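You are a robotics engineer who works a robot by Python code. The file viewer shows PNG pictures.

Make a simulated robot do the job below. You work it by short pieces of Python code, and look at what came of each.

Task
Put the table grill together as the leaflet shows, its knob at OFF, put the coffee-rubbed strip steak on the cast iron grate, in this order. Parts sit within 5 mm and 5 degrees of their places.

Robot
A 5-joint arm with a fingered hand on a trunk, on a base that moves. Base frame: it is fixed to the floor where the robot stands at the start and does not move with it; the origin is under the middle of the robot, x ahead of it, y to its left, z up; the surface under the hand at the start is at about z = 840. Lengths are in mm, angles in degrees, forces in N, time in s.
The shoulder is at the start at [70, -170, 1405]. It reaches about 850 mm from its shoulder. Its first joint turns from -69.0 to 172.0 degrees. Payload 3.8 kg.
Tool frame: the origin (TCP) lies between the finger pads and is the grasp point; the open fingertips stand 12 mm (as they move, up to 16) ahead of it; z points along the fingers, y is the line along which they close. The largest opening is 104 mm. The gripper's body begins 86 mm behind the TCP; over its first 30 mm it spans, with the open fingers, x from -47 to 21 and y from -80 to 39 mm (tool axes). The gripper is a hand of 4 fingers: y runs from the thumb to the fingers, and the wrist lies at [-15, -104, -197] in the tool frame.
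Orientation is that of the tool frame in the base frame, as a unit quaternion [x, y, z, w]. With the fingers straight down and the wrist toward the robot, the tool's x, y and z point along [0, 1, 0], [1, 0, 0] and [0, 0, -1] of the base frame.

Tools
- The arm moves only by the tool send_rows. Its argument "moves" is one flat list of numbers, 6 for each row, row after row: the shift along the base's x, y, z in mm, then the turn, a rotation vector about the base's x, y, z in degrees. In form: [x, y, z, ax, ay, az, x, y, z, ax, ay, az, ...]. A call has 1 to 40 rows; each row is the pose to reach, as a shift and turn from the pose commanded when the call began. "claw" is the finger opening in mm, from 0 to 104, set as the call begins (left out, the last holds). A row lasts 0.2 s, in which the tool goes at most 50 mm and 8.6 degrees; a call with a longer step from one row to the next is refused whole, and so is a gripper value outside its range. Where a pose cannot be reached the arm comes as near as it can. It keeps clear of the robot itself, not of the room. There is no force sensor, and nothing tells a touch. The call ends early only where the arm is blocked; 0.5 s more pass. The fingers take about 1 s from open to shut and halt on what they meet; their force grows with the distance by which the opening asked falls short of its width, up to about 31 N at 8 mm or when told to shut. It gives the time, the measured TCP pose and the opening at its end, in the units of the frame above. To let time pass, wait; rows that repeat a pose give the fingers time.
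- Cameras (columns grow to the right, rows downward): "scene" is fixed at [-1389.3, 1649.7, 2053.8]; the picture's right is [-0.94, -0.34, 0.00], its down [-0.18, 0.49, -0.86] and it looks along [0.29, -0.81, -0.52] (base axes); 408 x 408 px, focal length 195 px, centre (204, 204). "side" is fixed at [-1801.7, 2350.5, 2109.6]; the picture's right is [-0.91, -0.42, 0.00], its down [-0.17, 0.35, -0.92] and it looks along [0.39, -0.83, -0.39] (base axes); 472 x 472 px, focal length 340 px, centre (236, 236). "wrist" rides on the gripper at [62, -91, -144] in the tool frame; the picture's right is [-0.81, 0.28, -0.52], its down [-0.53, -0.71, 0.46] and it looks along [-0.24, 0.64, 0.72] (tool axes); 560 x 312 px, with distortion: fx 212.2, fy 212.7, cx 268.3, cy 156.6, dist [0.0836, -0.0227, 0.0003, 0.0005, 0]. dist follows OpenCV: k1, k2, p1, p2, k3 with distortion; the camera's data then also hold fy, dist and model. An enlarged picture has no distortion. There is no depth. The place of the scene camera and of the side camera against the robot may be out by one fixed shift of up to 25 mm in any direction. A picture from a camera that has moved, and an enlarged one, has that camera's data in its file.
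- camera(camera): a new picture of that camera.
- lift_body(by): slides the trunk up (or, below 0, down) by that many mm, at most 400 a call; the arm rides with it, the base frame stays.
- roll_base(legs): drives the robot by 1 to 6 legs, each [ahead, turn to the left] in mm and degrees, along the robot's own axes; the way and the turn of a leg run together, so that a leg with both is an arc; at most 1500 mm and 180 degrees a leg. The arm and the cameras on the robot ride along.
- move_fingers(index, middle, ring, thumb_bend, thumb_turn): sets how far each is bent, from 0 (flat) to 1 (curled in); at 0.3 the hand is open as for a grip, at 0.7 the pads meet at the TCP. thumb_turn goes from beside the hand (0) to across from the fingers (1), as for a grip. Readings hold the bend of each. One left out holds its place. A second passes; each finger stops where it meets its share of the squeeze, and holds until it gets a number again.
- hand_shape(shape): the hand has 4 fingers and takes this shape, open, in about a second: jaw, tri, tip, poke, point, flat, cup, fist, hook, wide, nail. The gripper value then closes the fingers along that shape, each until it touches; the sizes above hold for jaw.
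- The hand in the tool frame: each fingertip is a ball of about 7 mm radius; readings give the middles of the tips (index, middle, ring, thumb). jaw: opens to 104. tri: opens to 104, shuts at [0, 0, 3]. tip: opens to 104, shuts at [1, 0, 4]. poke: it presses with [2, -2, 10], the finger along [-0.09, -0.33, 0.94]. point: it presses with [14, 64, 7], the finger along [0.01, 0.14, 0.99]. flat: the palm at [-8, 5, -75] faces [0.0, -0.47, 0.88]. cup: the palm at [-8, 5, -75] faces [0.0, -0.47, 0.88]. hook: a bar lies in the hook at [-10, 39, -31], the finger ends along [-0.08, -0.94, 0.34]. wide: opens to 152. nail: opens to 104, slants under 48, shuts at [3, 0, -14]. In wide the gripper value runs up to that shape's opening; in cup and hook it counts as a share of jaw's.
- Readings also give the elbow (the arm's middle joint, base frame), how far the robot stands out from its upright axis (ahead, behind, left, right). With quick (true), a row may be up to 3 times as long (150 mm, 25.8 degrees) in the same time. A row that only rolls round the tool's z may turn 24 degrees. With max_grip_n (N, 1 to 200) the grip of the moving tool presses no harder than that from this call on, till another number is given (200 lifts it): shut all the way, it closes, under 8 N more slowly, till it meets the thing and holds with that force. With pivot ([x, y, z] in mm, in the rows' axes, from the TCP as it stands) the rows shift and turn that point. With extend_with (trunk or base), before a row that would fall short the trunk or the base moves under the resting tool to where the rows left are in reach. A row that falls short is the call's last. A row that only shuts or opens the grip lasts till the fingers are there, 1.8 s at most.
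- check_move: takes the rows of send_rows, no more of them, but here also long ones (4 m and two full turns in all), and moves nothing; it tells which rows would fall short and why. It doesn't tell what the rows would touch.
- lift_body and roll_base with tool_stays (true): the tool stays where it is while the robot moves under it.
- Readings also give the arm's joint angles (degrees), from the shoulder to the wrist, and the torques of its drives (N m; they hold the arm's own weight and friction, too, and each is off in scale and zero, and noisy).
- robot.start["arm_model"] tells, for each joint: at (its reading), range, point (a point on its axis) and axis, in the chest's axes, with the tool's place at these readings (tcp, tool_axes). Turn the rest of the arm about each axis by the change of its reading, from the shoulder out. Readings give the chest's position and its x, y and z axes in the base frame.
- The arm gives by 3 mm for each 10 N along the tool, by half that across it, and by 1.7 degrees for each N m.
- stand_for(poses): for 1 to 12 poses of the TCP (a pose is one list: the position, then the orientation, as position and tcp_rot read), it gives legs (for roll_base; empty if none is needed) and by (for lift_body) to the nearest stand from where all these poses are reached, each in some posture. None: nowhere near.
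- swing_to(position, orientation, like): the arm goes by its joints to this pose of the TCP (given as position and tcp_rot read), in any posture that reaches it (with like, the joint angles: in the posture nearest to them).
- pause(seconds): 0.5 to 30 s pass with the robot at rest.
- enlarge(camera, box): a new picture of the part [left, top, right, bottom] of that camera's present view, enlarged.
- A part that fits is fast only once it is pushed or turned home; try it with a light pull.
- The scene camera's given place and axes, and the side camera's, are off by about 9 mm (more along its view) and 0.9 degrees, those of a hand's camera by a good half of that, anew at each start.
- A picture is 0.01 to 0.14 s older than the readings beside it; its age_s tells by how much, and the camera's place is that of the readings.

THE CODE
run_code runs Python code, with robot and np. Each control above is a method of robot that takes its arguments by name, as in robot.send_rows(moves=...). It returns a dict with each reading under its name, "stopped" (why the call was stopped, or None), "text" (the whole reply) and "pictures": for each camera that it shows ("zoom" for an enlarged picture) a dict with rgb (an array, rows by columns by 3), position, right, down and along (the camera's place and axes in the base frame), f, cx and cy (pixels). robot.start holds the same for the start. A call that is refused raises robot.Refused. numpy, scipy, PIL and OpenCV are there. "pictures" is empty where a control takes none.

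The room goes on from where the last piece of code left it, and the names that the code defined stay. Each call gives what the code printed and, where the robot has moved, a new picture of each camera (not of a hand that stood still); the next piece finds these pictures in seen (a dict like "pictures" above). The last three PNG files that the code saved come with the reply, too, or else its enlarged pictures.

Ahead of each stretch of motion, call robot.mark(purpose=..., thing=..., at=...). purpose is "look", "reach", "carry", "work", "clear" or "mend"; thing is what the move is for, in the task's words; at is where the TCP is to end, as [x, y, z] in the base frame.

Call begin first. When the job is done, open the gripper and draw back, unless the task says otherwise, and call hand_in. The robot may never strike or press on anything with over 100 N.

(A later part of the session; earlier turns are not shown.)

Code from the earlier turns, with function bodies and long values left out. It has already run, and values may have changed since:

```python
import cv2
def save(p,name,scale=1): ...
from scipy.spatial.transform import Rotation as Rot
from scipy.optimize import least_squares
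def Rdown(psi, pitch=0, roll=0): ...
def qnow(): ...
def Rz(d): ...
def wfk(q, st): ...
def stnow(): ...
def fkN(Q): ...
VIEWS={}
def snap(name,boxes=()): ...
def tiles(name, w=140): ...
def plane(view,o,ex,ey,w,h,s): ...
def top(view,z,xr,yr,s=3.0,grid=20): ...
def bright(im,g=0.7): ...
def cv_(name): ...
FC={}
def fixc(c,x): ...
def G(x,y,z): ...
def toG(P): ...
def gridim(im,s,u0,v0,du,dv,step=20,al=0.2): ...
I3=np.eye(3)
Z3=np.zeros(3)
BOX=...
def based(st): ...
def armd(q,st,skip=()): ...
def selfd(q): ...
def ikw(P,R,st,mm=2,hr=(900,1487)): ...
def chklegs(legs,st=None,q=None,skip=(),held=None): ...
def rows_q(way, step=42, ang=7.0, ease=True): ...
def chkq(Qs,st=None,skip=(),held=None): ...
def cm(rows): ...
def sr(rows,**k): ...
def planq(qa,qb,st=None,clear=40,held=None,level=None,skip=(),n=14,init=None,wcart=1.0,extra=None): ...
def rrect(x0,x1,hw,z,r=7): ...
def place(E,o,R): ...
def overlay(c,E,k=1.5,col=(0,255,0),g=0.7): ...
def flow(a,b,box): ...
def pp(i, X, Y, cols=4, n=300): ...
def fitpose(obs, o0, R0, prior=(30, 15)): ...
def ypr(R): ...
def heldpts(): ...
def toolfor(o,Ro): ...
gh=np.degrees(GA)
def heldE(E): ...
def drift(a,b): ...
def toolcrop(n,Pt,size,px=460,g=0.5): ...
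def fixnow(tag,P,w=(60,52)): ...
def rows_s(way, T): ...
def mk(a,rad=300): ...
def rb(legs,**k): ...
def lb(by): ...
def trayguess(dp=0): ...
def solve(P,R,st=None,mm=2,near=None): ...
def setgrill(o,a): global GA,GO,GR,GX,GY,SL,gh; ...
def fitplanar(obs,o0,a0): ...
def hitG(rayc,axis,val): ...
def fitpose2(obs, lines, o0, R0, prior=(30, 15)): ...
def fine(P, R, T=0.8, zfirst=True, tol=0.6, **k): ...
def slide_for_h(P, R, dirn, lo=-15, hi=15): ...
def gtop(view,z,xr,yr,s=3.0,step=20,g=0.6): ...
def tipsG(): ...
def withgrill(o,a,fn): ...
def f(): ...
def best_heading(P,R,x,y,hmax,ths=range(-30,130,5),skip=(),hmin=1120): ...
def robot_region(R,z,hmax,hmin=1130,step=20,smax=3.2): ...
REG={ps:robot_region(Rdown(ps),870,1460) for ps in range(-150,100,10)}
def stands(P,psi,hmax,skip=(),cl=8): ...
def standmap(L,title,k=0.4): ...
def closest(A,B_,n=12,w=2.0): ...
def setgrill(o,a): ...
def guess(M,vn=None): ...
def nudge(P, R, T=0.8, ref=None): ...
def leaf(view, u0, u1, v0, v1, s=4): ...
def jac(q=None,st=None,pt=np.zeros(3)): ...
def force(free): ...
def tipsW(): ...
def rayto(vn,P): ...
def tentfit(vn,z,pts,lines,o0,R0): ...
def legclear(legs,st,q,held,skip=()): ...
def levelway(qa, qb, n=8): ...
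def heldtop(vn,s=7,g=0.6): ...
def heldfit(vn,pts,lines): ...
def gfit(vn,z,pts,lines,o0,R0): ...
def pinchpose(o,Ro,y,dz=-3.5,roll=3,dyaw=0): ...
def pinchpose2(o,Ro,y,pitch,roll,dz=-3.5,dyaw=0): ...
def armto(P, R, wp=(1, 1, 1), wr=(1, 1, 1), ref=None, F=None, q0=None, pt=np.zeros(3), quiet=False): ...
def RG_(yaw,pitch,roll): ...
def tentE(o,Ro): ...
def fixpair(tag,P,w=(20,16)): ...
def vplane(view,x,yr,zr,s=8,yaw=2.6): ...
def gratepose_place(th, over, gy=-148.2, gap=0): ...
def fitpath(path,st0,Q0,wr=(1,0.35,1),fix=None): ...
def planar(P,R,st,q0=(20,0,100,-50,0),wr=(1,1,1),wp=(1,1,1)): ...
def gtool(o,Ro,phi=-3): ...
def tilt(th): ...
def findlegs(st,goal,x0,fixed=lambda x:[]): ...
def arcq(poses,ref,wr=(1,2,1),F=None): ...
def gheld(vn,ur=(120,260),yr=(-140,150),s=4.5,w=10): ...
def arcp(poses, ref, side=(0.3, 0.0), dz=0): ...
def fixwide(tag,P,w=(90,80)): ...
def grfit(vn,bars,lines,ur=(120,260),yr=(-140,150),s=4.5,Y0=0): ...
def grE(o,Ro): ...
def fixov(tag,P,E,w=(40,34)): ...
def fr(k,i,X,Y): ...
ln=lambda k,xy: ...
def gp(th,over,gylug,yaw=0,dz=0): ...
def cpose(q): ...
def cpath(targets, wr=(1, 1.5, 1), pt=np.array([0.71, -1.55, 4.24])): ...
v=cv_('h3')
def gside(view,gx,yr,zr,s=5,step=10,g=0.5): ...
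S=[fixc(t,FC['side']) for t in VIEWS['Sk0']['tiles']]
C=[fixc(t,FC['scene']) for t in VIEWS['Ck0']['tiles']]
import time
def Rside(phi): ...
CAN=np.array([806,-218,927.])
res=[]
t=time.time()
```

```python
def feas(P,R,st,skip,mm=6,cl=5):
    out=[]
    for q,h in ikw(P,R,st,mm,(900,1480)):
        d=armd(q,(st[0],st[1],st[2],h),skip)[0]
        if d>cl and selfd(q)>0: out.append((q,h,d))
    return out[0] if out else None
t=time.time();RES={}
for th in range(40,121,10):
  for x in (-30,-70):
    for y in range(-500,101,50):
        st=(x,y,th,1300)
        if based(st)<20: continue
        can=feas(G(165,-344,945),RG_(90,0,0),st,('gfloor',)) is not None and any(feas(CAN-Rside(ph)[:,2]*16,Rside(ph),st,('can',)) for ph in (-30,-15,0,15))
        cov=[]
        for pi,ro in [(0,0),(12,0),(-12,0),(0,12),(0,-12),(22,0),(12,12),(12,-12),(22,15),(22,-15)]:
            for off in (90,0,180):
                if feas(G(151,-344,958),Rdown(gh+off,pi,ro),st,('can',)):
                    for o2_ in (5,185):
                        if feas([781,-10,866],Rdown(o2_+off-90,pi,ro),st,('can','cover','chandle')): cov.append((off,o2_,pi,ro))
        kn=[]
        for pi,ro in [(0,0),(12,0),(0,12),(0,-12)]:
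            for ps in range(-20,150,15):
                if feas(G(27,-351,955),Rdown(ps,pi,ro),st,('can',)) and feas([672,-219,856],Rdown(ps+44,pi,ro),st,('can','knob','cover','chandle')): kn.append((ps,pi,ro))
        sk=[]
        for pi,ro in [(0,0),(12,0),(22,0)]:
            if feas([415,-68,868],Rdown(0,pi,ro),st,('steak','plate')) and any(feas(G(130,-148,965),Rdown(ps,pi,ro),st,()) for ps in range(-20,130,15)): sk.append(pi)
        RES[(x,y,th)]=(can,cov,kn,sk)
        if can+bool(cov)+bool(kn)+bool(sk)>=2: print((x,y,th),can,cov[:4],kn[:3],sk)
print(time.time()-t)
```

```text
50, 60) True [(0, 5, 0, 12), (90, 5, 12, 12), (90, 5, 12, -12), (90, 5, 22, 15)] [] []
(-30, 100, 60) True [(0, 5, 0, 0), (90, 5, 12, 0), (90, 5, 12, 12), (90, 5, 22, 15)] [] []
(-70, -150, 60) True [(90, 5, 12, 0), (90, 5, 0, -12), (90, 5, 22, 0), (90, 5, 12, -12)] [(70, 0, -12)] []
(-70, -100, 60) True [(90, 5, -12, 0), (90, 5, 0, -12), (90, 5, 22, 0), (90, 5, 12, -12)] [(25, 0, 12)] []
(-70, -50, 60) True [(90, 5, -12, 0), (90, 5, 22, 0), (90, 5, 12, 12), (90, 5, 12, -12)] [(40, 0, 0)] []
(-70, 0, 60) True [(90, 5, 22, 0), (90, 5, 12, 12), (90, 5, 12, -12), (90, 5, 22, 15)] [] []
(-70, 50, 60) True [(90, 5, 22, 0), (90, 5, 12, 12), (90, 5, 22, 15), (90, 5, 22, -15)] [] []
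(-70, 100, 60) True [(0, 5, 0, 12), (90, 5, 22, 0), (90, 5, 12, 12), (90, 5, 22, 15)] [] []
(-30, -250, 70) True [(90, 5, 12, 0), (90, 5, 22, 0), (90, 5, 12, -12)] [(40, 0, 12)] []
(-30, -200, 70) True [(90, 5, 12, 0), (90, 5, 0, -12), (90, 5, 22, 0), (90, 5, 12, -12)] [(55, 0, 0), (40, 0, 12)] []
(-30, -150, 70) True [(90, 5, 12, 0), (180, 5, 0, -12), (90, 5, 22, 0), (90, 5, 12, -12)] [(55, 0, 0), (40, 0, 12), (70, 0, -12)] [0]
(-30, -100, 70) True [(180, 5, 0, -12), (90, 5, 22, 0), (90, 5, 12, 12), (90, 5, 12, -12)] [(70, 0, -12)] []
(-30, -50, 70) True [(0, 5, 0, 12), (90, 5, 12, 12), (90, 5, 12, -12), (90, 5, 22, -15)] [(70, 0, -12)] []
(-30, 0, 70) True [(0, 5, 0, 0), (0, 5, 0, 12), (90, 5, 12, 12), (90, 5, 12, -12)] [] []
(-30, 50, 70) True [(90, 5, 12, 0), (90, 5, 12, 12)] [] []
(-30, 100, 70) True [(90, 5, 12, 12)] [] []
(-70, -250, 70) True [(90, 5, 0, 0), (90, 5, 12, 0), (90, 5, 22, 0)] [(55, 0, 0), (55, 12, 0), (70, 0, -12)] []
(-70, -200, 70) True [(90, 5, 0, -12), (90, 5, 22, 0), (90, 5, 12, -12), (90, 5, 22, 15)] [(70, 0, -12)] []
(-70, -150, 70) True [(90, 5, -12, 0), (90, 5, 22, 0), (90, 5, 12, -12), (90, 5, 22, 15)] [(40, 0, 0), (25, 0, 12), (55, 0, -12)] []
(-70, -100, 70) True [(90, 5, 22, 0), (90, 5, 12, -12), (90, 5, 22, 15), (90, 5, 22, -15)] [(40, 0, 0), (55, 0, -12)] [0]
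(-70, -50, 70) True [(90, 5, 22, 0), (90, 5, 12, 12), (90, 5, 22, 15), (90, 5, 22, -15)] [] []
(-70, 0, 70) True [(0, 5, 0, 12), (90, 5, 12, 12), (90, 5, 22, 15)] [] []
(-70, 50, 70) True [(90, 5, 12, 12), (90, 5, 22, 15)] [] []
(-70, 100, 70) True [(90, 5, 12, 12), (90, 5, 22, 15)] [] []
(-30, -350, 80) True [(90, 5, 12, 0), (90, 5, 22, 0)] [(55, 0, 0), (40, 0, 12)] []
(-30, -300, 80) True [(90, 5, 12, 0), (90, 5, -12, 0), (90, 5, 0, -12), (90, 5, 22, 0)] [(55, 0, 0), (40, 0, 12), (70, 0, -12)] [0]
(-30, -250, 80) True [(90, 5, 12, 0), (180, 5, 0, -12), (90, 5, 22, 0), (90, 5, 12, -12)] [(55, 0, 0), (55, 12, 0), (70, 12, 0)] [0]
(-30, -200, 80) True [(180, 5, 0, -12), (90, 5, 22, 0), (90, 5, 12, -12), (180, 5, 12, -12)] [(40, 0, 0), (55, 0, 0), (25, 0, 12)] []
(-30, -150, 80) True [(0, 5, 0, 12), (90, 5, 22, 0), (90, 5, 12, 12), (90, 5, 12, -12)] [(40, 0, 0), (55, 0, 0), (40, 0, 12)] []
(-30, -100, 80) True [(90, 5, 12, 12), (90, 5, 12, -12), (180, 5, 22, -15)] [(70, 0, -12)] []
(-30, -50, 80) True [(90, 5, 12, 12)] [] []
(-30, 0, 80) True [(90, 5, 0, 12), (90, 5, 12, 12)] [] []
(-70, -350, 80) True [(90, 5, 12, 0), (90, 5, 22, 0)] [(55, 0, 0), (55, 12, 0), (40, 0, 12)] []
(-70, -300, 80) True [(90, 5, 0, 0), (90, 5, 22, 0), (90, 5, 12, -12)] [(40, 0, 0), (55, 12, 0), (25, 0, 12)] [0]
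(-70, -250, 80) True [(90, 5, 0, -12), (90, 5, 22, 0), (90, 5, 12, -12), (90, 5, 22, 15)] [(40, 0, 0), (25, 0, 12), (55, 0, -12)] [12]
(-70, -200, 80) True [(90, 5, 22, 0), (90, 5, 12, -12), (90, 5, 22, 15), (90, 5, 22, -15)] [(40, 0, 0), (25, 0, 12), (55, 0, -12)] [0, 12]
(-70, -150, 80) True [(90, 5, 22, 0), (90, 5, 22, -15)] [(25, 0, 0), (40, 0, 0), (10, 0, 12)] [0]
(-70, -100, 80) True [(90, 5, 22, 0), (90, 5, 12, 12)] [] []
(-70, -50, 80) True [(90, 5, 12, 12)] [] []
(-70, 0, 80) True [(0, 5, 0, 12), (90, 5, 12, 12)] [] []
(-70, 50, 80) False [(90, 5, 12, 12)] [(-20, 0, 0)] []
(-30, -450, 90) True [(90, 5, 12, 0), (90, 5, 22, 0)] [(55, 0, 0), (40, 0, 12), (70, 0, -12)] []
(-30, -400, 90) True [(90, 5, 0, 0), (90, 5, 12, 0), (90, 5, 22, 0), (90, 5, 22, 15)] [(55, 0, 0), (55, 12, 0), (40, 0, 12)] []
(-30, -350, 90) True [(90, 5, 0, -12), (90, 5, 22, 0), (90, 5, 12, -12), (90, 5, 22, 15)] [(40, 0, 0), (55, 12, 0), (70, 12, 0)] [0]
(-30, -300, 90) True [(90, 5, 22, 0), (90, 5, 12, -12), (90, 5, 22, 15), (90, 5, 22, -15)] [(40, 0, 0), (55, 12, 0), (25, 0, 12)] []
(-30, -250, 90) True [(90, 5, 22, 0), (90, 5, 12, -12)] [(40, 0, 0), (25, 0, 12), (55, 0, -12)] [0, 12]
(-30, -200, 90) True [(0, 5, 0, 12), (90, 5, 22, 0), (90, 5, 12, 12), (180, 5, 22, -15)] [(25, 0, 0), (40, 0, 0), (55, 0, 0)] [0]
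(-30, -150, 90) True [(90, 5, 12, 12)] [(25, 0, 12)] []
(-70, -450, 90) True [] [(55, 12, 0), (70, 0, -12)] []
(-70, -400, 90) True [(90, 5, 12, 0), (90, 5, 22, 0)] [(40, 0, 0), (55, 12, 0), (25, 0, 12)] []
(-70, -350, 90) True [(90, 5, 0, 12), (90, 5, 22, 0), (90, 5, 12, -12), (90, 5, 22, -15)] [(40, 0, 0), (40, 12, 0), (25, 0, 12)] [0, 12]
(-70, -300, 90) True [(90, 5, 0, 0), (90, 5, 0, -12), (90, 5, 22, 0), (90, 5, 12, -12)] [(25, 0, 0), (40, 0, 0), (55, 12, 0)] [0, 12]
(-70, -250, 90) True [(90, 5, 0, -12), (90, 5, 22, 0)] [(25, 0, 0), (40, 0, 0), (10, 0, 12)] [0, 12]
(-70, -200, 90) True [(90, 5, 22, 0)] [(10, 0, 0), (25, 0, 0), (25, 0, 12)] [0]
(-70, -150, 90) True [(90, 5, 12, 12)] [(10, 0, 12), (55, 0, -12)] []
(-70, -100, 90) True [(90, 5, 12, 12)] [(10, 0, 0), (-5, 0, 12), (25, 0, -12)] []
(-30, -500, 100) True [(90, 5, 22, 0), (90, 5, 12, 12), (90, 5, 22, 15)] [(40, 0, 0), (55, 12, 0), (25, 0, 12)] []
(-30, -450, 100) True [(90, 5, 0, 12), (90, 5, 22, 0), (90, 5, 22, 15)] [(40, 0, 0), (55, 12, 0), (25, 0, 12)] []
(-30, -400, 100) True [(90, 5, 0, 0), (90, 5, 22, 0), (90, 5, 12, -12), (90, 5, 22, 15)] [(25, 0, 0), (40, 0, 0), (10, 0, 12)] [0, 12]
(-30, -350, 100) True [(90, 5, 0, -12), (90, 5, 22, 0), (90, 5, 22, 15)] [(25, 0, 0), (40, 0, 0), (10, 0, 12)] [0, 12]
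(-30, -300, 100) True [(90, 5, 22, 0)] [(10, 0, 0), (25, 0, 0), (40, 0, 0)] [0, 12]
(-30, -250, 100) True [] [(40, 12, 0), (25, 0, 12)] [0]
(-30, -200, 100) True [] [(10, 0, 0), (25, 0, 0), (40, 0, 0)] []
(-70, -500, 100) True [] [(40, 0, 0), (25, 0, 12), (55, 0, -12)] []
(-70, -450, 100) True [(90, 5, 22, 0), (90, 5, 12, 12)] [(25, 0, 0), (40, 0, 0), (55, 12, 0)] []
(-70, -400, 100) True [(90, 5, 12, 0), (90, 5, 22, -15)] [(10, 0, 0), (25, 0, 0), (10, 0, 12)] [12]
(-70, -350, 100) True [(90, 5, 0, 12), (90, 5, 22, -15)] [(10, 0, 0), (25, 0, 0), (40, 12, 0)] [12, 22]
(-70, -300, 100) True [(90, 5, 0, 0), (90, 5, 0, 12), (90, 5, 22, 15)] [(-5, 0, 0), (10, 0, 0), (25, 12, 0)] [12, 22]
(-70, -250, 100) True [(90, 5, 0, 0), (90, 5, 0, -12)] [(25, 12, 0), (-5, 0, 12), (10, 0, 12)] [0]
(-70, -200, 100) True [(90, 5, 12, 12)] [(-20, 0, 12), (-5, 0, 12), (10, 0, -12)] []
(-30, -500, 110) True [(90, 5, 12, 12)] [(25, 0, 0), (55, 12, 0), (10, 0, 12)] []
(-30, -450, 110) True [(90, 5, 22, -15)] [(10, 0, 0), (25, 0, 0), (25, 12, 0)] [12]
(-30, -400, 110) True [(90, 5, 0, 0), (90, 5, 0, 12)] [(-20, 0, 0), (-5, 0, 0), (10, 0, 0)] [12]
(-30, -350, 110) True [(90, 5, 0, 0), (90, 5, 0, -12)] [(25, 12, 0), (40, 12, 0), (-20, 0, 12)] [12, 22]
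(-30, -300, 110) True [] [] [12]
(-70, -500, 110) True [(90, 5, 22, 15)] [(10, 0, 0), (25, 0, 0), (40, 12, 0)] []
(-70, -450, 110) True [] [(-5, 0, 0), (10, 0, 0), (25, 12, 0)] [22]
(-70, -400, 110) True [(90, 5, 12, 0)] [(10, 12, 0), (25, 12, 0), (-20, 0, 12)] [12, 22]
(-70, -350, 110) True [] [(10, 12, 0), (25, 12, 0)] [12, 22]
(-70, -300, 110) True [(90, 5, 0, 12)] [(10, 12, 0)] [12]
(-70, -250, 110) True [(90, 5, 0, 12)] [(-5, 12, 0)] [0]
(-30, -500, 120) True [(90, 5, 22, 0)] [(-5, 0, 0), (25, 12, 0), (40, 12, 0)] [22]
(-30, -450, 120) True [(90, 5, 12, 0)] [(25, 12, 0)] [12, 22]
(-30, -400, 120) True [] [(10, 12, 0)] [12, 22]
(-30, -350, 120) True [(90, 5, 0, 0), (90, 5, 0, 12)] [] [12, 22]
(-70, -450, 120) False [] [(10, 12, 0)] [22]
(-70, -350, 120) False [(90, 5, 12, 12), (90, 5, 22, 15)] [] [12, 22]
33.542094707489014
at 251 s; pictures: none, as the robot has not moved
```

```python
def allf(P,R,st,skip,mm=4):
    return [(q.round(0).astype(int).tolist(),round(h),round(armd(q,(st[0],st[1],st[2],h),skip)[0]),round(selfd(q))) for q,h in ikw(P,R,st,mm,(900,1487))]
for st in [(-60,-320,90,1300),(-50,-360,97,1300),(-70,-300,85,1300)]:
    print('==',st,round(based(st)))
    print('can place',allf(G(165,-344,945),RG_(90,0,0),st,('gfloor',)))
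    for ph in (-15,0,15): print('can pick',ph,allf(CAN-Rside(ph)[:,2]*16,Rside(ph),st,('can',)))
    for pi,ro in [(0,0),(12,0),(22,0),(0,-12),(0,12)]:
        print('cover',pi,ro,allf([781,-10,866],Rdown(5,pi,ro),st,('can','cover','chandle')),allf(G(151,-344,958),Rdown(gh+90,pi,ro),st,('can',)))
    for ps in (10,25,40,55):
        print('knob',ps,allf([672,-219,856],Rdown(ps+44,0,0),st,('can','knob','cover','chandle')),allf(G(27,-351,955),Rdown(ps,0,0),st,('can',)))
    for pi in (0,12):
        print('steak',pi,allf([415,-68,868],Rdown(0,pi,0),st,('steak','plate')),[(ps,allf(G(130,-148,965),Rdown(ps,pi,0),st,())) for ps in (0,45,92)])
```

```text
== (-60, -320, 90, 1300) 62
can place [([-52, 112, 82, 10, 110], 1292, 47, 191)]
can pick -15 [([-14, 73, 51, -101, -158], 1118, 13, 196)]
can pick 0 [([-29, 70, 58, -90, -145], 1190, 12, 183)]
can pick 15 [([-48, 73, 65, -80, -129], 1211, 7, 182)]
cover 0 0 [([79, 71, 30, -80, 17], 958, 19, 195)] [([-52, 112, 85, 7, 110], 1309, 59, 191)]
cover 12 0 [] [([-41, 97, 90, 2, 96], 1298, 60, 204)]
cover 22 0 [([8, 59, 35, -35, 80], 1289, 56, 176)] [([-31, 82, 89, 3, 81], 1308, 50, 201)]
cover 0 -12 [([61, 65, 12, -59, 26], 1138, 42, 187), ([64, 68, 25, -73, 22], 1053, 42, 191)] [([-56, 116, 92, -11, 107], 1327, 57, 186)]
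cover 0 12 [([92, 72, 30, -82, 16], 905, -14, 196)] [([-49, 110, 77, 25, 116], 1275, 53, 194)]
knob 10 [([-48, 63, 40, 26, 91], 1368, 54, 162)] []
knob 25 [([-49, 66, 35, 42, 83], 1335, 54, 168)] []
knob 40 [([-52, 70, 29, 57, 75], 1289, 54, 175)] [([2, 30, 102, -81, 55], 1413, 41, 104)]
knob 55 [([-55, 75, 21, 74, 68], 1230, 54, 183)] []
steak 0 [([-28, 40, 102, -80, 108], 1420, 66, 114)] [(0, []), (45, [([52, 27, 45, -67, 28], 1307, 63, 106), ([60, 29, 55, -84, 24], 1179, 63, 115)]), (92, [])]
steak 12 [([-34, 54, 125, -104, 117], 1291, 68, 147)] [(0, []), (45, []), (92, [])]
== (-50, -360, 97, 1300) 52
can place [([-54, 107, 76, 11, 111], 1308, 47, 197)]
can pick -15 [([-13, 70, 41, -97, -156], 1147, 13, 192)]
can pick 0 [([-28, 66, 49, -87, -144], 1215, 12, 177)]
can pick 15 [([-47, 68, 60, -79, -130], 1231, 7, 173)]
cover 0 0 [([78, 76, 24, -76, 20], 977, 42, 200)] [([-54, 107, 79, 8, 111], 1326, 59, 197)]
cover 12 0 [] [([-41, 92, 84, 3, 95], 1322, 60, 206)]
cover 22 0 [([10, 60, 24, -30, 83], 1295, 56, 178)] [([-30, 76, 82, 4, 78], 1343, 50, 192)]
cover 0 -12 [] [([-58, 111, 86, -10, 108], 1343, 57, 192)]
cover 0 12 [([91, 78, 27, -79, 18], 921, 3, 201)] [([-50, 105, 71, 26, 116], 1292, 53, 199)]
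knob 10 [([-45, 58, 34, 27, 92], 1387, 54, 152)] []
knob 25 [([-47, 61, 29, 43, 83], 1352, 54, 158)] [([7, 35, 102, -97, 71], 1366, 41, 119)]
knob 40 [([-50, 65, 23, 58, 75], 1305, 54, 166)] [([1, 32, 91, -73, 62], 1455, 41, 111)]
knob 55 [([-53, 70, 16, 75, 69], 1243, 54, 174)] []
steak 0 [([-26, 38, 92, -76, 111], 1454, 66, 110)] [(0, []), (45, [([57, 32, 32, -60, 29], 1306, 63, 121), ([64, 35, 45, -79, 25], 1176, 63, 129)]), (92, [])]
steak 12 [([-33, 51, 117, -101, 120], 1324, 68, 140)] [(0, []), (45, []), (92, [])]
== (-70, -300, 85, 1300) 72
can place [([-51, 117, 84, 11, 111], 1268, 47, 184)]
can pick -15 [([-11, 78, 58, -104, -164], 1066, 13, 202)]
can pick 0 [([-28, 74, 63, -91, -148], 1160, 12, 190)]
can pick 15 [([-48, 77, 68, -80, -131], 1191, 7, 189)]
cover 0 0 [([79, 67, 29, -79, 17], 970, 27, 189)] [([-51, 117, 87, 8, 112], 1286, 59, 183)]
cover 12 0 [] [([-40, 104, 92, 3, 99], 1267, 60, 200)]
cover 22 0 [([12, 58, 39, -37, 74], 1271, 56, 174)] [([-31, 89, 94, 3, 86], 1268, 50, 206)]
cover 0 -12 [] [([-55, 121, 94, -10, 108], 1307, 57, 177)]
cover 0 12 [([93, 68, 28, -80, 15], 910, -7, 191)] [([-47, 115, 79, 27, 117], 1245, 53, 187)]
knob 10 [([-50, 69, 45, 26, 93], 1346, 54, 172)] []
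knob 25 [([-51, 71, 39, 41, 84], 1314, 54, 177)] []
knob 40 [([-53, 75, 32, 58, 76], 1269, 54, 184)] [([4, 27, 107, -86, 49], 1381, 41, 96)]
knob 55 [([-55, 80, 23, 75, 69], 1207, 54, 192)] []
steak 0 [([-27, 41, 106, -82, 103], 1401, 66, 117)] [(0, []), (45, []), (92, [])]
steak 12 [([-31, 55, 129, -105, 112], 1270, 68, 151)] [(0, []), (45, []), (92, [])]
at 251 s; pictures: none, as the robot has not moved
```

```python
st=stnow();q0=qnow()
way=[q0]
for P,pi in [(G(243,-148,1005),0),(G(190,-148,1090),12),(G(110,-148,1135),25)]:
    q,c=planar(P,RG_(0,pi,0),st,q0=way[-1],wp=(1,0.05,1),wr=(1,1,1));way.append(q);print(q.round(1),round(c,2))
rows,Qs=rows_q(way);rows=np.vstack([np.zeros((1,6)),rows]);print(len(rows));cm(rows);chkq(Qs[1:],skip=('lug2',))
GOAL=(-55,-335,93)
legs=findlegs(st,GOAL,[[0,98],[-550,3],[-290,-10]]);print(legs.round(1))
chklegs(legs,st,Qs[-1])
```

```text
[ 48.2  -0.2  61.1 -72.3  -0.3] 0.0
[ 37.6  -0.3  95.3 -83.9  -0.3] 0.01
[ 24.6  -0.4 123.4 -86.1  -0.4] 0.01
9
every row is in reach
fingertips at the last pose, as now bent (base frame): [[413.0, 363.0, 1128.0], [414.0, 347.0, 1128.0], [379.0, 331.0, 1185.0], [396.0, 357.0, 1117.0]]
n 7 arm (108.0, 'leaflet') tips/held (63.7, 'grate') self 3 margin 20.6 end [ 408.1  357.2 1135. ]
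[[   0.8   96.8]
 [-548.4    2.9]
 [-288.4   -8.5]]
end [ -55.  -335.    93.  1340.9] tcp [  66.  264. 1135.] base 57 arm (154.4, 'gleft') tips/held (173.2, 'grate')
at 251 s; pictures: scene, wrist, side
```

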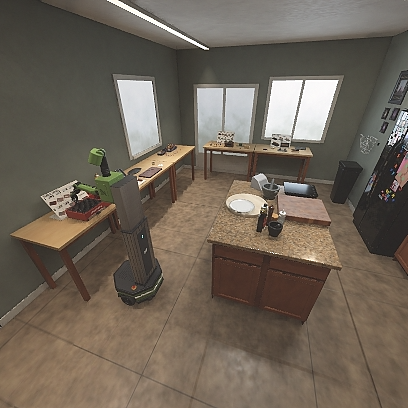

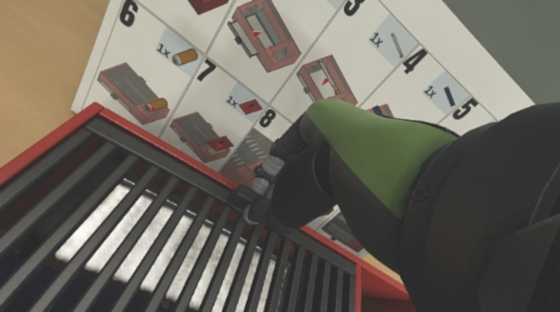

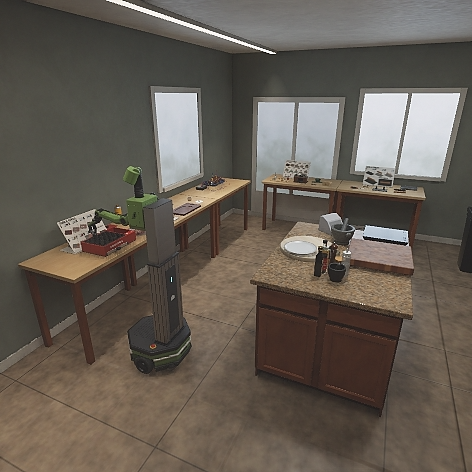

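```python
rows[0,2]=1.0
robot.mark(purpose="clear",thing="grate",at=[408,357,1135])
sr(rows,claw=96)
snap('k1');tiles('k1')
robot.mark(purpose="reach",thing="butane can",at=[790,-222,927])
legs=findlegs(stnow(),GOAL,legs);legs[0,0]=0;chklegs(legs)
rb(legs)
save(gtop(cv_('k1'),940,(-10,280),(-420,20),s=3.2,step=20),'a.png')
```

```text
{'stopped': None, 'time_s': 253.0, 'position': [407.2, 356.3, 1128.7], 'width': 91.7, 'joint angles': [23.6, 0.0, 0.0, 123.6, 0.0, -85.2, -0.2], 'robot x, y, heading': [-188.0, 489.0, 1.5], 'chest position': [-186.0, 490.1, 1339.5], 'joint torques': [12.65, -2.0, 1.56, 4.25, -0.13, 0.66, 0.03]}
end [ -55.5 -335.6   93.  1339.5] tcp [  68.  261. 1128.] base 57 arm (153.8, 'gfront') tips/held (147.5, 'lug1')
{'stopped': None, 'time_s': 262.5, 'position': [72.5, 279.1, 1126.6], 'width': 91.7, 'joint angles': [23.8, 0.0, 0.0, 123.5, 0.0, -85.5, -0.3], 'robot x, y, heading': [-36.3, -320.4, 94.6], 'chest position': [-34.8, -320.7, 1340.0], 'joint torques': [12.6, -2.41, 1.64, 4.29, -0.13, 0.72, -0.01]}
at 262 s; pictures: scene, wrist, side, a.png
```

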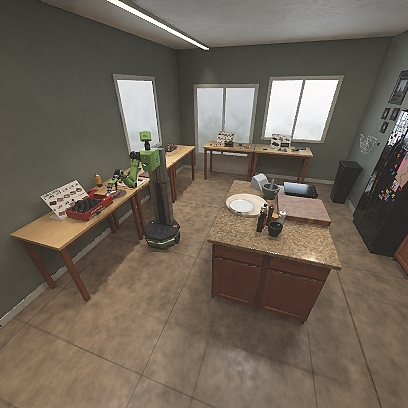

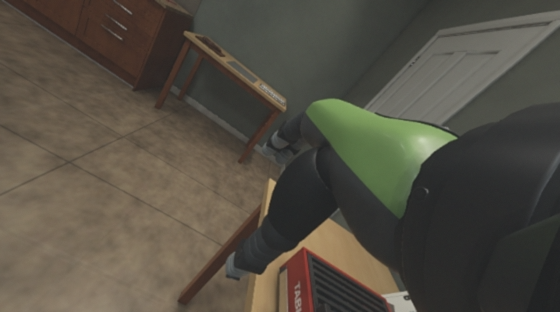

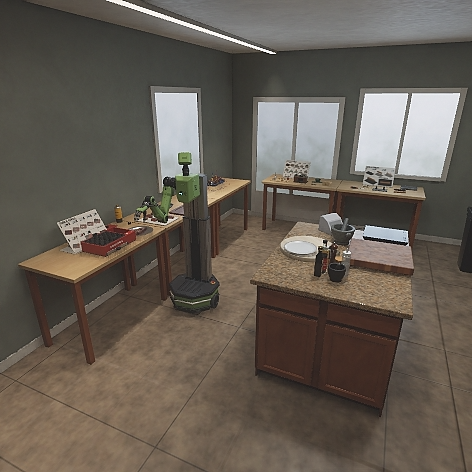

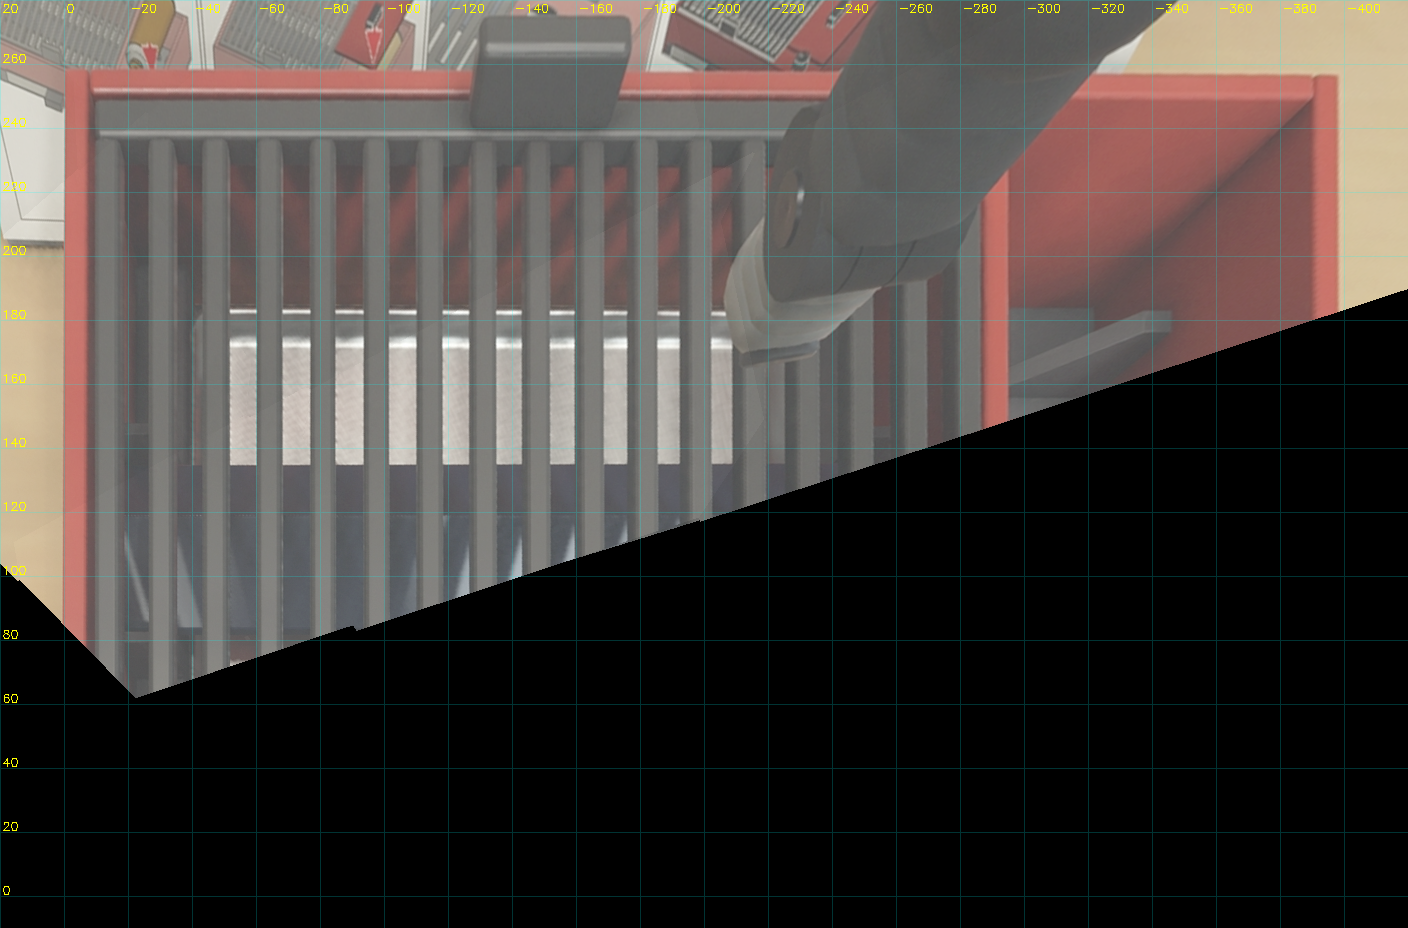

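```python
fixnow('k2',[[806,-218,940]],(28,22))
S=fixc(VIEWS['Sk2']['tiles'][0],FC['side']);C=fixc(VIEWS['Ck2']['tiles'][0],FC['scene'])
def vside(view,P,w=60,zr=(830,1045),s=4.5,g=0.6):
    d=np.array(P,float)-view['position'];d[2]=0;d/=np.linalg.norm(d);rt=np.array([d[1],-d[0],0])
    return gridim(bright(plane(view,np.array([P[0],P[1],zr[1]])-rt*w,rt,[0,0,-1],2*w,zr[1]-zr[0],s),g),s,-w,zr[1],1,-1,10)
save(np.hstack([vside(S,CAN),vside(C,CAN)]),'a.png')
save(np.vstack([gtop(cv_(n),912,(70,190),(-300,0),s=4,step=10,g=0.45) for n in ('k1','x4','v7')]),'b.png')
st=stnow()
print('place',allf(G(165,-344,945),RG_(90,0,0),st,('gfloor',)))
for ph in (-15,0,8,15,22,30): print('can pick',ph,allf(CAN-Rside(ph)[:,2]*16,Rside(ph),st,('can',)))
```

```text
place [([-53, 105, 84, 4, 107], 1330, 47, 199)]
can pick -15 [([-17, 66, 45, -98, -151], 1191, 13, 183)]
can pick 0 [([-33, 64, 56, -90, -139], 1235, 12, 171)]
can pick 8 [([-42, 66, 61, -85, -132], 1241, 10, 170)]
can pick 15 [([-52, 68, 66, -82, -125], 1239, 7, 171)]
can pick 22 []
can pick 30 []
at 262 s; pictures: a.png, b.png
```

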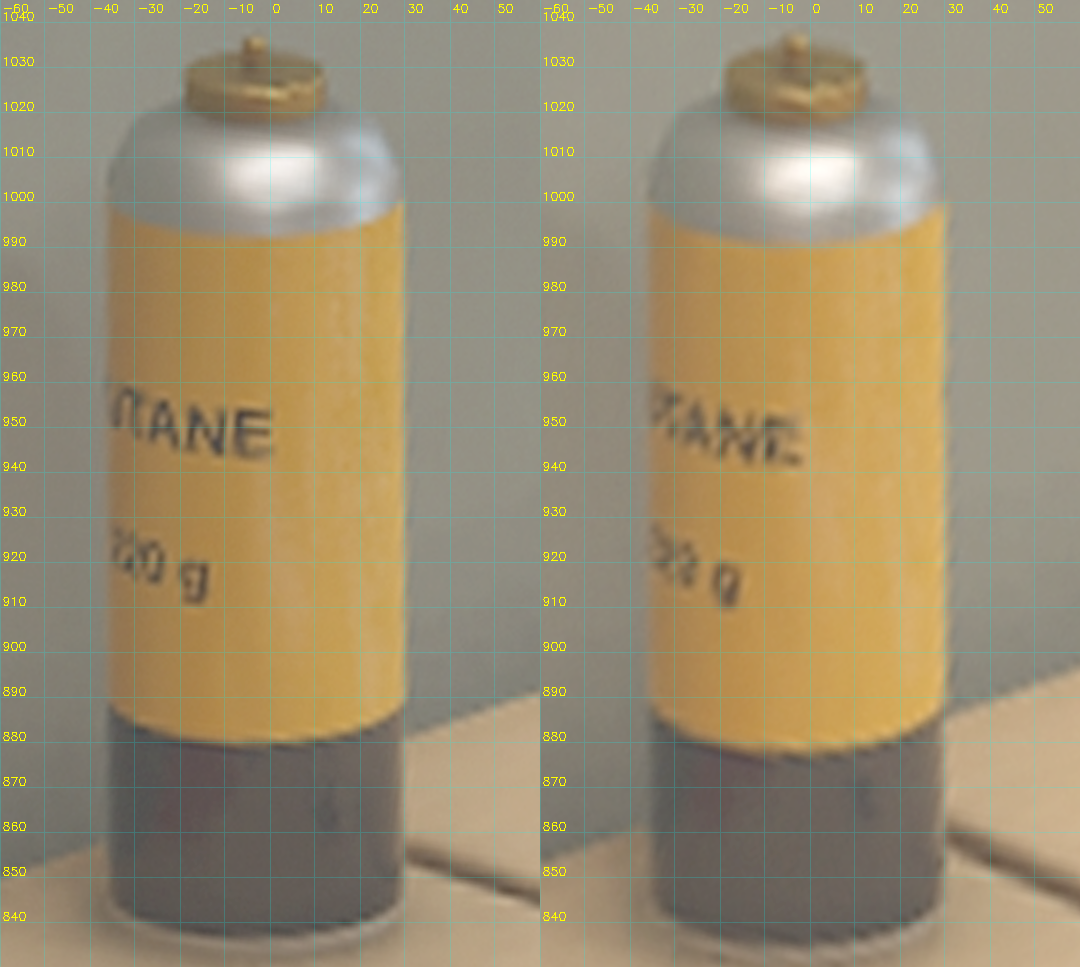

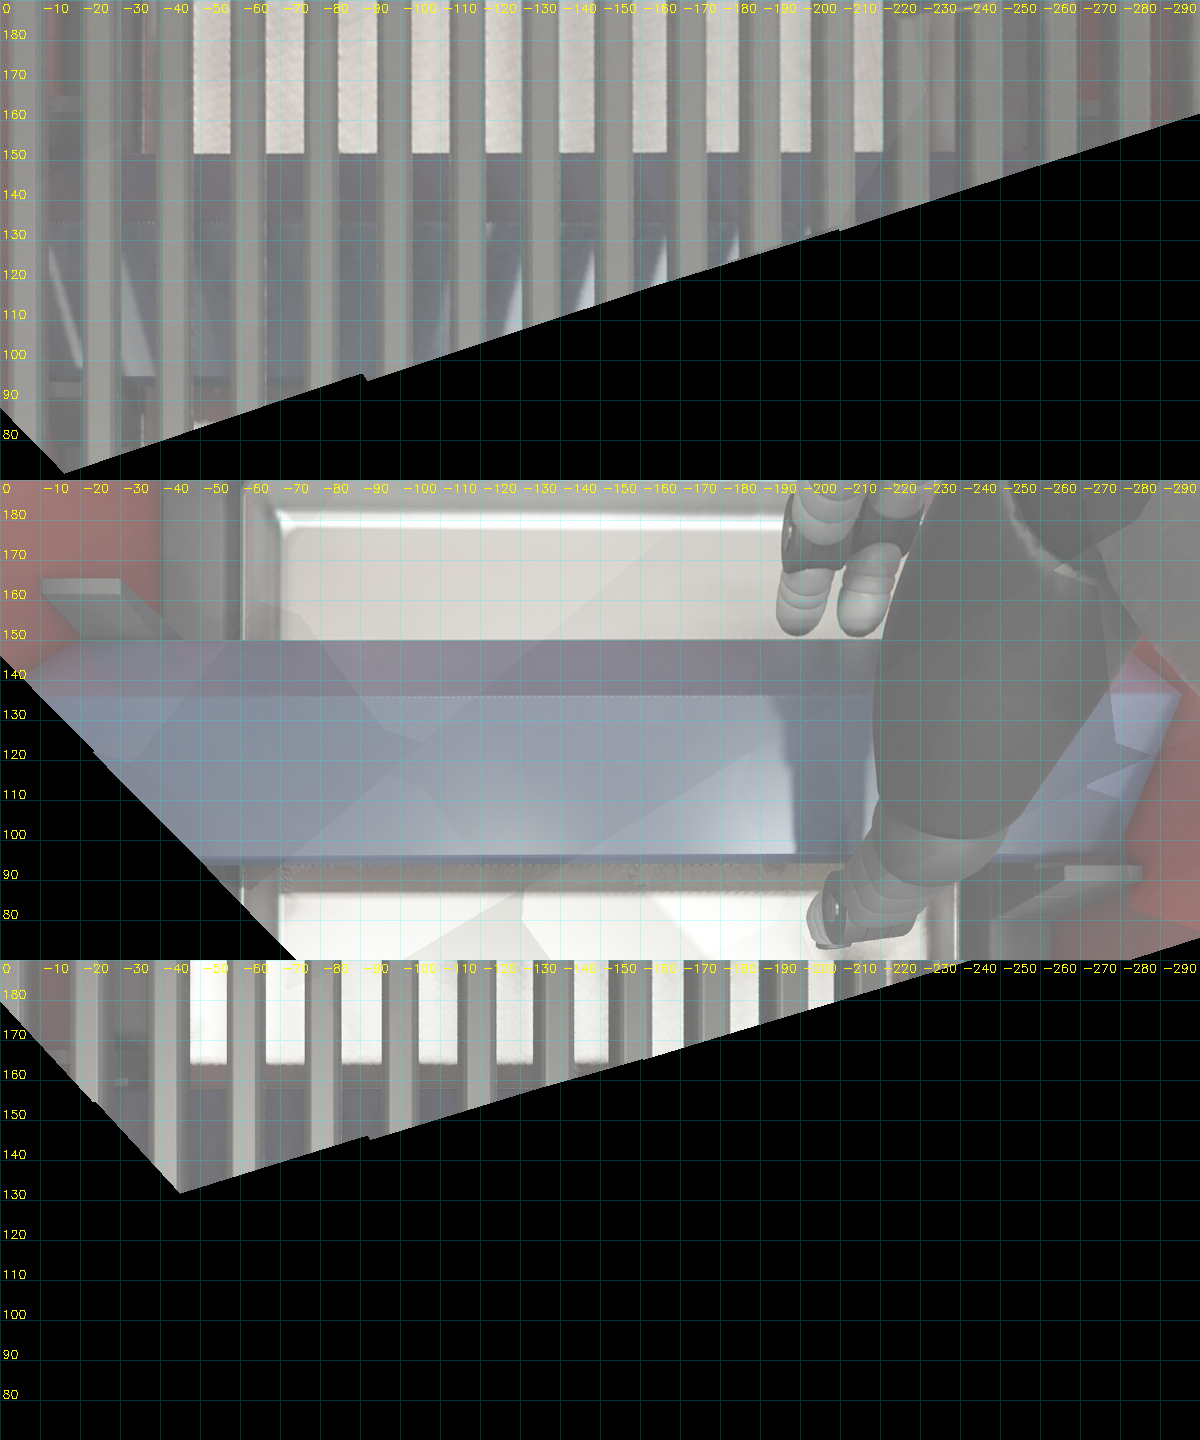

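```python
CAN=np.array([809,-217,930.]);PH=6
st=np.array(stnow());qg,hg=solve(CAN-Rside(PH)[:,2]*16,Rside(PH),st);print(qg,hg)
st2=st.copy();st2[3]=hg
def wsolve(P,R,st,q0,wp=(1,1,1),wr=(1,1,1)):
    def err(q):
        p,Rq=wfk(q,st);return np.r_[p-P,np.degrees(Rot.from_matrix(Rq@R.T).as_rotvec())]
    q=least_squares(lambda q:err(q)*np.r_[wp,wr],q0).x;print(q.round(1),err(q).round(1));return q
Rr=Rside(PH)
qpre=wsolve(CAN-Rr[:,2]*(16+62)+[0,0,30],Rr,st2,qg)
print(armd(qpre,st2),armd(qg,st2,('can',)))
Wp=planq(qnow(),qpre,st2,clear=55,n=14)
P_,R_,_=fkN(Wp);print(np.c_[Wp.round(0),(P_@Rz(st2[2]).T+[st2[0],st2[1],st2[3]]).round(0)])
rows,Qs=rows_q(Wp);chkq(Qs,st2)
```

```text
[ -39.46   65.53   59.19  -85.9  -134.65] 1242.0415687975617
[ -49.9   67.4   75.1 -104.6 -125.7] [ 0.4  0.7 -1.8 -3.7 -8.7  0.2]
(-3.2, 'plate') (13.2, 'knob')
[[  24.    0.  124.  -86.   -0.   72.  279. 1031.]
 [  21.    4.  125.  -85.   -7.  102.  270. 1016.]
 [  19.    7.  126.  -85.  -14.  130.  261. 1003.]
 [  16.    9.  127.  -84.  -20.  148.  252.  991.]
 [  13.    8.  128.  -81.  -26.  146.  242.  976.]
 [   7.    7.  129.  -76.  -32.  139.  226.  957.]
 [  -2.    6.  133.  -68.  -36.  131.  197.  935.]
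 [ -14.    7.  137.  -56.  -40.  134.  155.  917.]
 [ -27.   21.  140.  -46.  -41.  168.  106.  904.]
 [ -27.   26.  140.  -46.  -41.  183.  109.  907.]
 [ -23.   29.  141.  -58.  -41.  208.  112.  907.]
 [ -19.   40.  143.  -82.  -43.  286.   88.  925.]
 [ -20.   69.  134. -111.  -57.  472.   40. 1027.]
 [ -30.   74.  114. -111.  -76.  574.   -4. 1009.]
 [ -40.   72.   93. -110. -100.  664.  -96.  981.]
 [ -50.   67.   75. -105. -126.  732. -224.  958.]]
n 41 arm (-3.2, 'plate') tips/held (-17.7, 'gdeck') self 9 margin 0.9 end [ 731.8 -224.5  958.2]
at 262 s; pictures: none, as the robot has not moved
```

```python
dh=st[3]-hg
qpre=wsolve(CAN-Rr[:,2]*(16+65)+[0,0,dh+8],Rr,st,qg)
Wp=planq(qnow(),qpre,st,clear=70,n=14,init=[qnow(),[0,35,115,-92,-45],[-30,62,92,-100,-95],qpre],wcart=0.7)
P_,R_,_=fkN(Wp);print(np.c_[Wp.round(0),(P_@Rz(st[2]).T+[st[0],st[1],st[3]]).round(0)])
rows,Qs=rows_q(Wp,step=45,ang=7.8);chkq(Qs,st);cm(rows)
```

```text
[ -48.4   65.7   75.3 -102.3 -126.7] [ 0.2  0.4 -1.  -2.2 -5.1  0.3]
[[  24.    0.  124.  -86.   -0.   72.  279. 1129.]
 [  22.    7.  125.  -91.   -9.  127.  260. 1109.]
 [  20.   14.  126.  -96.  -18.  182.  238. 1094.]
 [  18.   21.  127. -100.  -26.  238.  212. 1083.]
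 [  15.   28.  127. -104.  -35.  292.  185. 1076.]
 [  11.   35.  126. -107.  -44.  346.  156. 1072.]
 [   7.   41.  124. -109.  -52.  397.  127. 1072.]
 [   2.   48.  121. -110.  -60.  446.   97. 1072.]
 [  -4.   53.  117. -111.  -69.  491.   67. 1070.]
 [ -10.   57.  112. -111.  -77.  529.   34. 1057.]
 [ -16.   60.  106. -111.  -85.  566.   -4. 1044.]
 [ -23.   62.  100. -111.  -93.  601.  -45. 1035.]
 [ -29.   63.   94. -109. -101.  635.  -87. 1029.]
 [ -36.   64.   88. -108. -110.  668. -131. 1027.]
 [ -42.   65.   81. -105. -118.  699. -177. 1028.]
 [ -48.   66.   75. -102. -127.  729. -225. 1035.]]
n 32 arm (78.0, 'can') tips/held (33.2, 'can') self 11 margin 4.0 end [ 728.6 -225.1 1034.9]
would fall short: row 28 (row 28: the arm can't take that pose from this posture; short by 28.0 mm and 354.0 degrees; another posture of the arm reaches the last pose; with extend_with the robot looks for a place from which the rows are in reach)
fingertips at the last pose, as now bent (base frame): [[738.0, -279.0, 1045.0], [740.0, -279.0, 1028.0], [675.0, -225.0, 1004.0], [725.0, -169.0, 1032.0]]
at 262 s; pictures: scene, wrist, side
```

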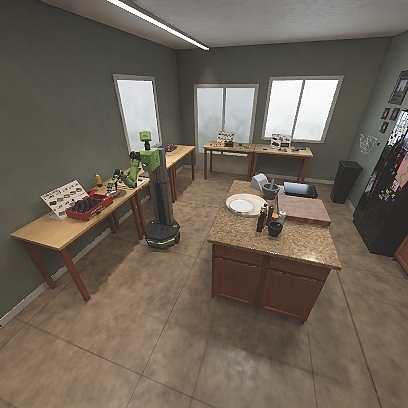

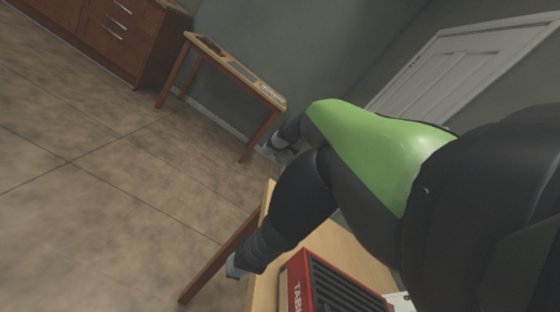

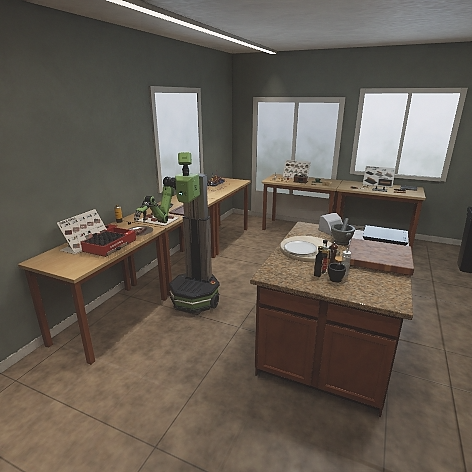

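```python
def unw(rows):
    rows=np.array(rows,float).copy();pv=np.zeros(3)
    for r in rows:
        v=r[3:];n=np.linalg.norm(v)
        if n>1e-6:
            c=[v*(1+k*360/n) for k in (-1,0,1)];r[3:]=min(c,key=lambda a:np.linalg.norm(a-pv))
        pv=r[3:].copy()
    return rows
lim=lambda Q,P,R:np.maximum(0,-104-Q[:,3])*10
Wp=planq(qnow(),qpre,st,clear=70,n=14,init=Wp,wcart=0.5,extra=lim)
P_,R_,_=fkN(Wp);print(np.c_[Wp.round(0),(P_@Rz(st[2]).T+[st[0],st[1],st[3]]).round(0)])
rows,Qs=rows_q(Wp,step=45,ang=7.6);rows=unw(rows);chkq(Qs,st);cm(rows);print(np.linalg.norm(np.diff(rows[:,3:],axis=0),axis=1).round(1))
```

```text
[[  24.    0.  124.  -86.   -0.   72.  279. 1129.]
 [  23.    7.  123.  -90.   -9.  128.  267. 1105.]
 [  21.   14.  123.  -93.  -18.  186.  251. 1087.]
 [  19.   21.  122.  -97.  -27.  245.  231. 1074.]
 [  17.   27.  121.  -99.  -35.  303.  208. 1067.]
 [  14.   34.  119. -101.  -44.  360.  184. 1065.]
 [  10.   41.  117. -103.  -53.  415.  157. 1066.]
 [   6.   48.  114. -104.  -61.  467.  130. 1070.]
 [   1.   54.  110. -104.  -70.  515.  102. 1075.]
 [  -5.   58.  106. -104.  -78.  556.   69. 1070.]
 [ -12.   61.  101. -104.  -86.  590.   30. 1054.]
 [ -19.   62.   96. -104.  -94.  622.  -15. 1038.]
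 [ -26.   64.   91. -104. -102.  650.  -64. 1026.]
 [ -34.   64.   86. -104. -110.  677. -117. 1021.]
 [ -41.   65.   81. -103. -118.  702. -171. 1023.]
 [ -48.   66.   75. -102. -127.  729. -225. 1035.]]
n 33 arm (75.0, 'gright') tips/held (32.3, 'can') self 10 margin 10.9 end [ 728.6 -225.1 1034.9]
every row is in reach
fingertips at the last pose, as now bent (base frame): [[738.0, -279.0, 1045.0], [740.0, -279.0, 1028.0], [675.0, -225.0, 1004.0], [725.0, -169.0, 1032.0]]
[ 7.4  7.4  7.4  7.4  7.4  7.4  7.4  7.4  7.4  7.4  7.5  7.5  7.5  7.5  7.6  7.7  7.8  8.   8.2  8.4  8.6  8.7  8.9  9.1  9.4  9.6  9.9 10.2 10.5 10.8 11.2
  5.2]
at 262 s; pictures: scene, wrist, side
```

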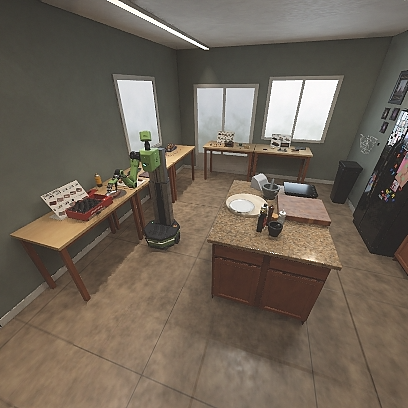

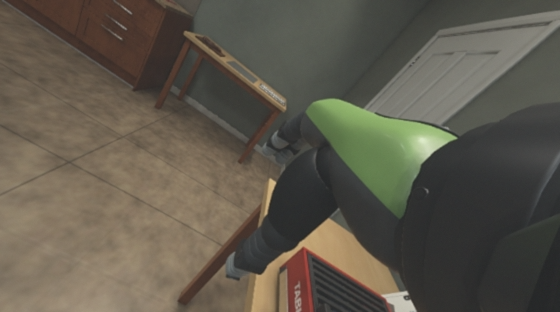

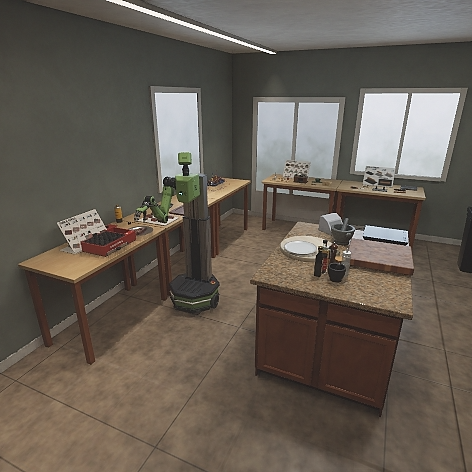

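```python
def go(way,step=45,ang=7.6,**k):
    rows,Qs=rows_q(way,step=step,ang=ang);rows=unw(rows)
    try: r=sr(rows,**k)
    except robot.Refused as e:
        print('refused',e);return None
    return Qs
robot.mark(purpose="reach",thing="butane can",at=[793,-219,930])
Qs=go(Wp,claw=102)
snap('k3');tiles('k3')
v=cv_('k3');print(v['position'])
save(vside(v,CAN,w=70,zr=(830,1050),s=4),'a.png')
save(bright(top(v,841.5,(740,900),(-300,-140),s=5,grid=10),0.6),'b.png')
```

```text
{'stopped': None, 'time_s': 269.5, 'position': [729.8, -226.2, 1035.3], 'width': 101.9, 'joint angles': [-48.5, 65.8, 0.0, 75.3, 0.0, -102.5, -126.4], 'robot x, y, heading': [-36.3, -320.4, 94.6], 'chest position': [-34.5, -321.7, 1339.9], 'joint torques': [-1.26, 8.98, 1.37, -1.03, -0.17, -0.91, -0.12]}
[ 563.16 -148.86 1074.78]
at 269 s; pictures: scene, wrist, side, a.png, b.png
```

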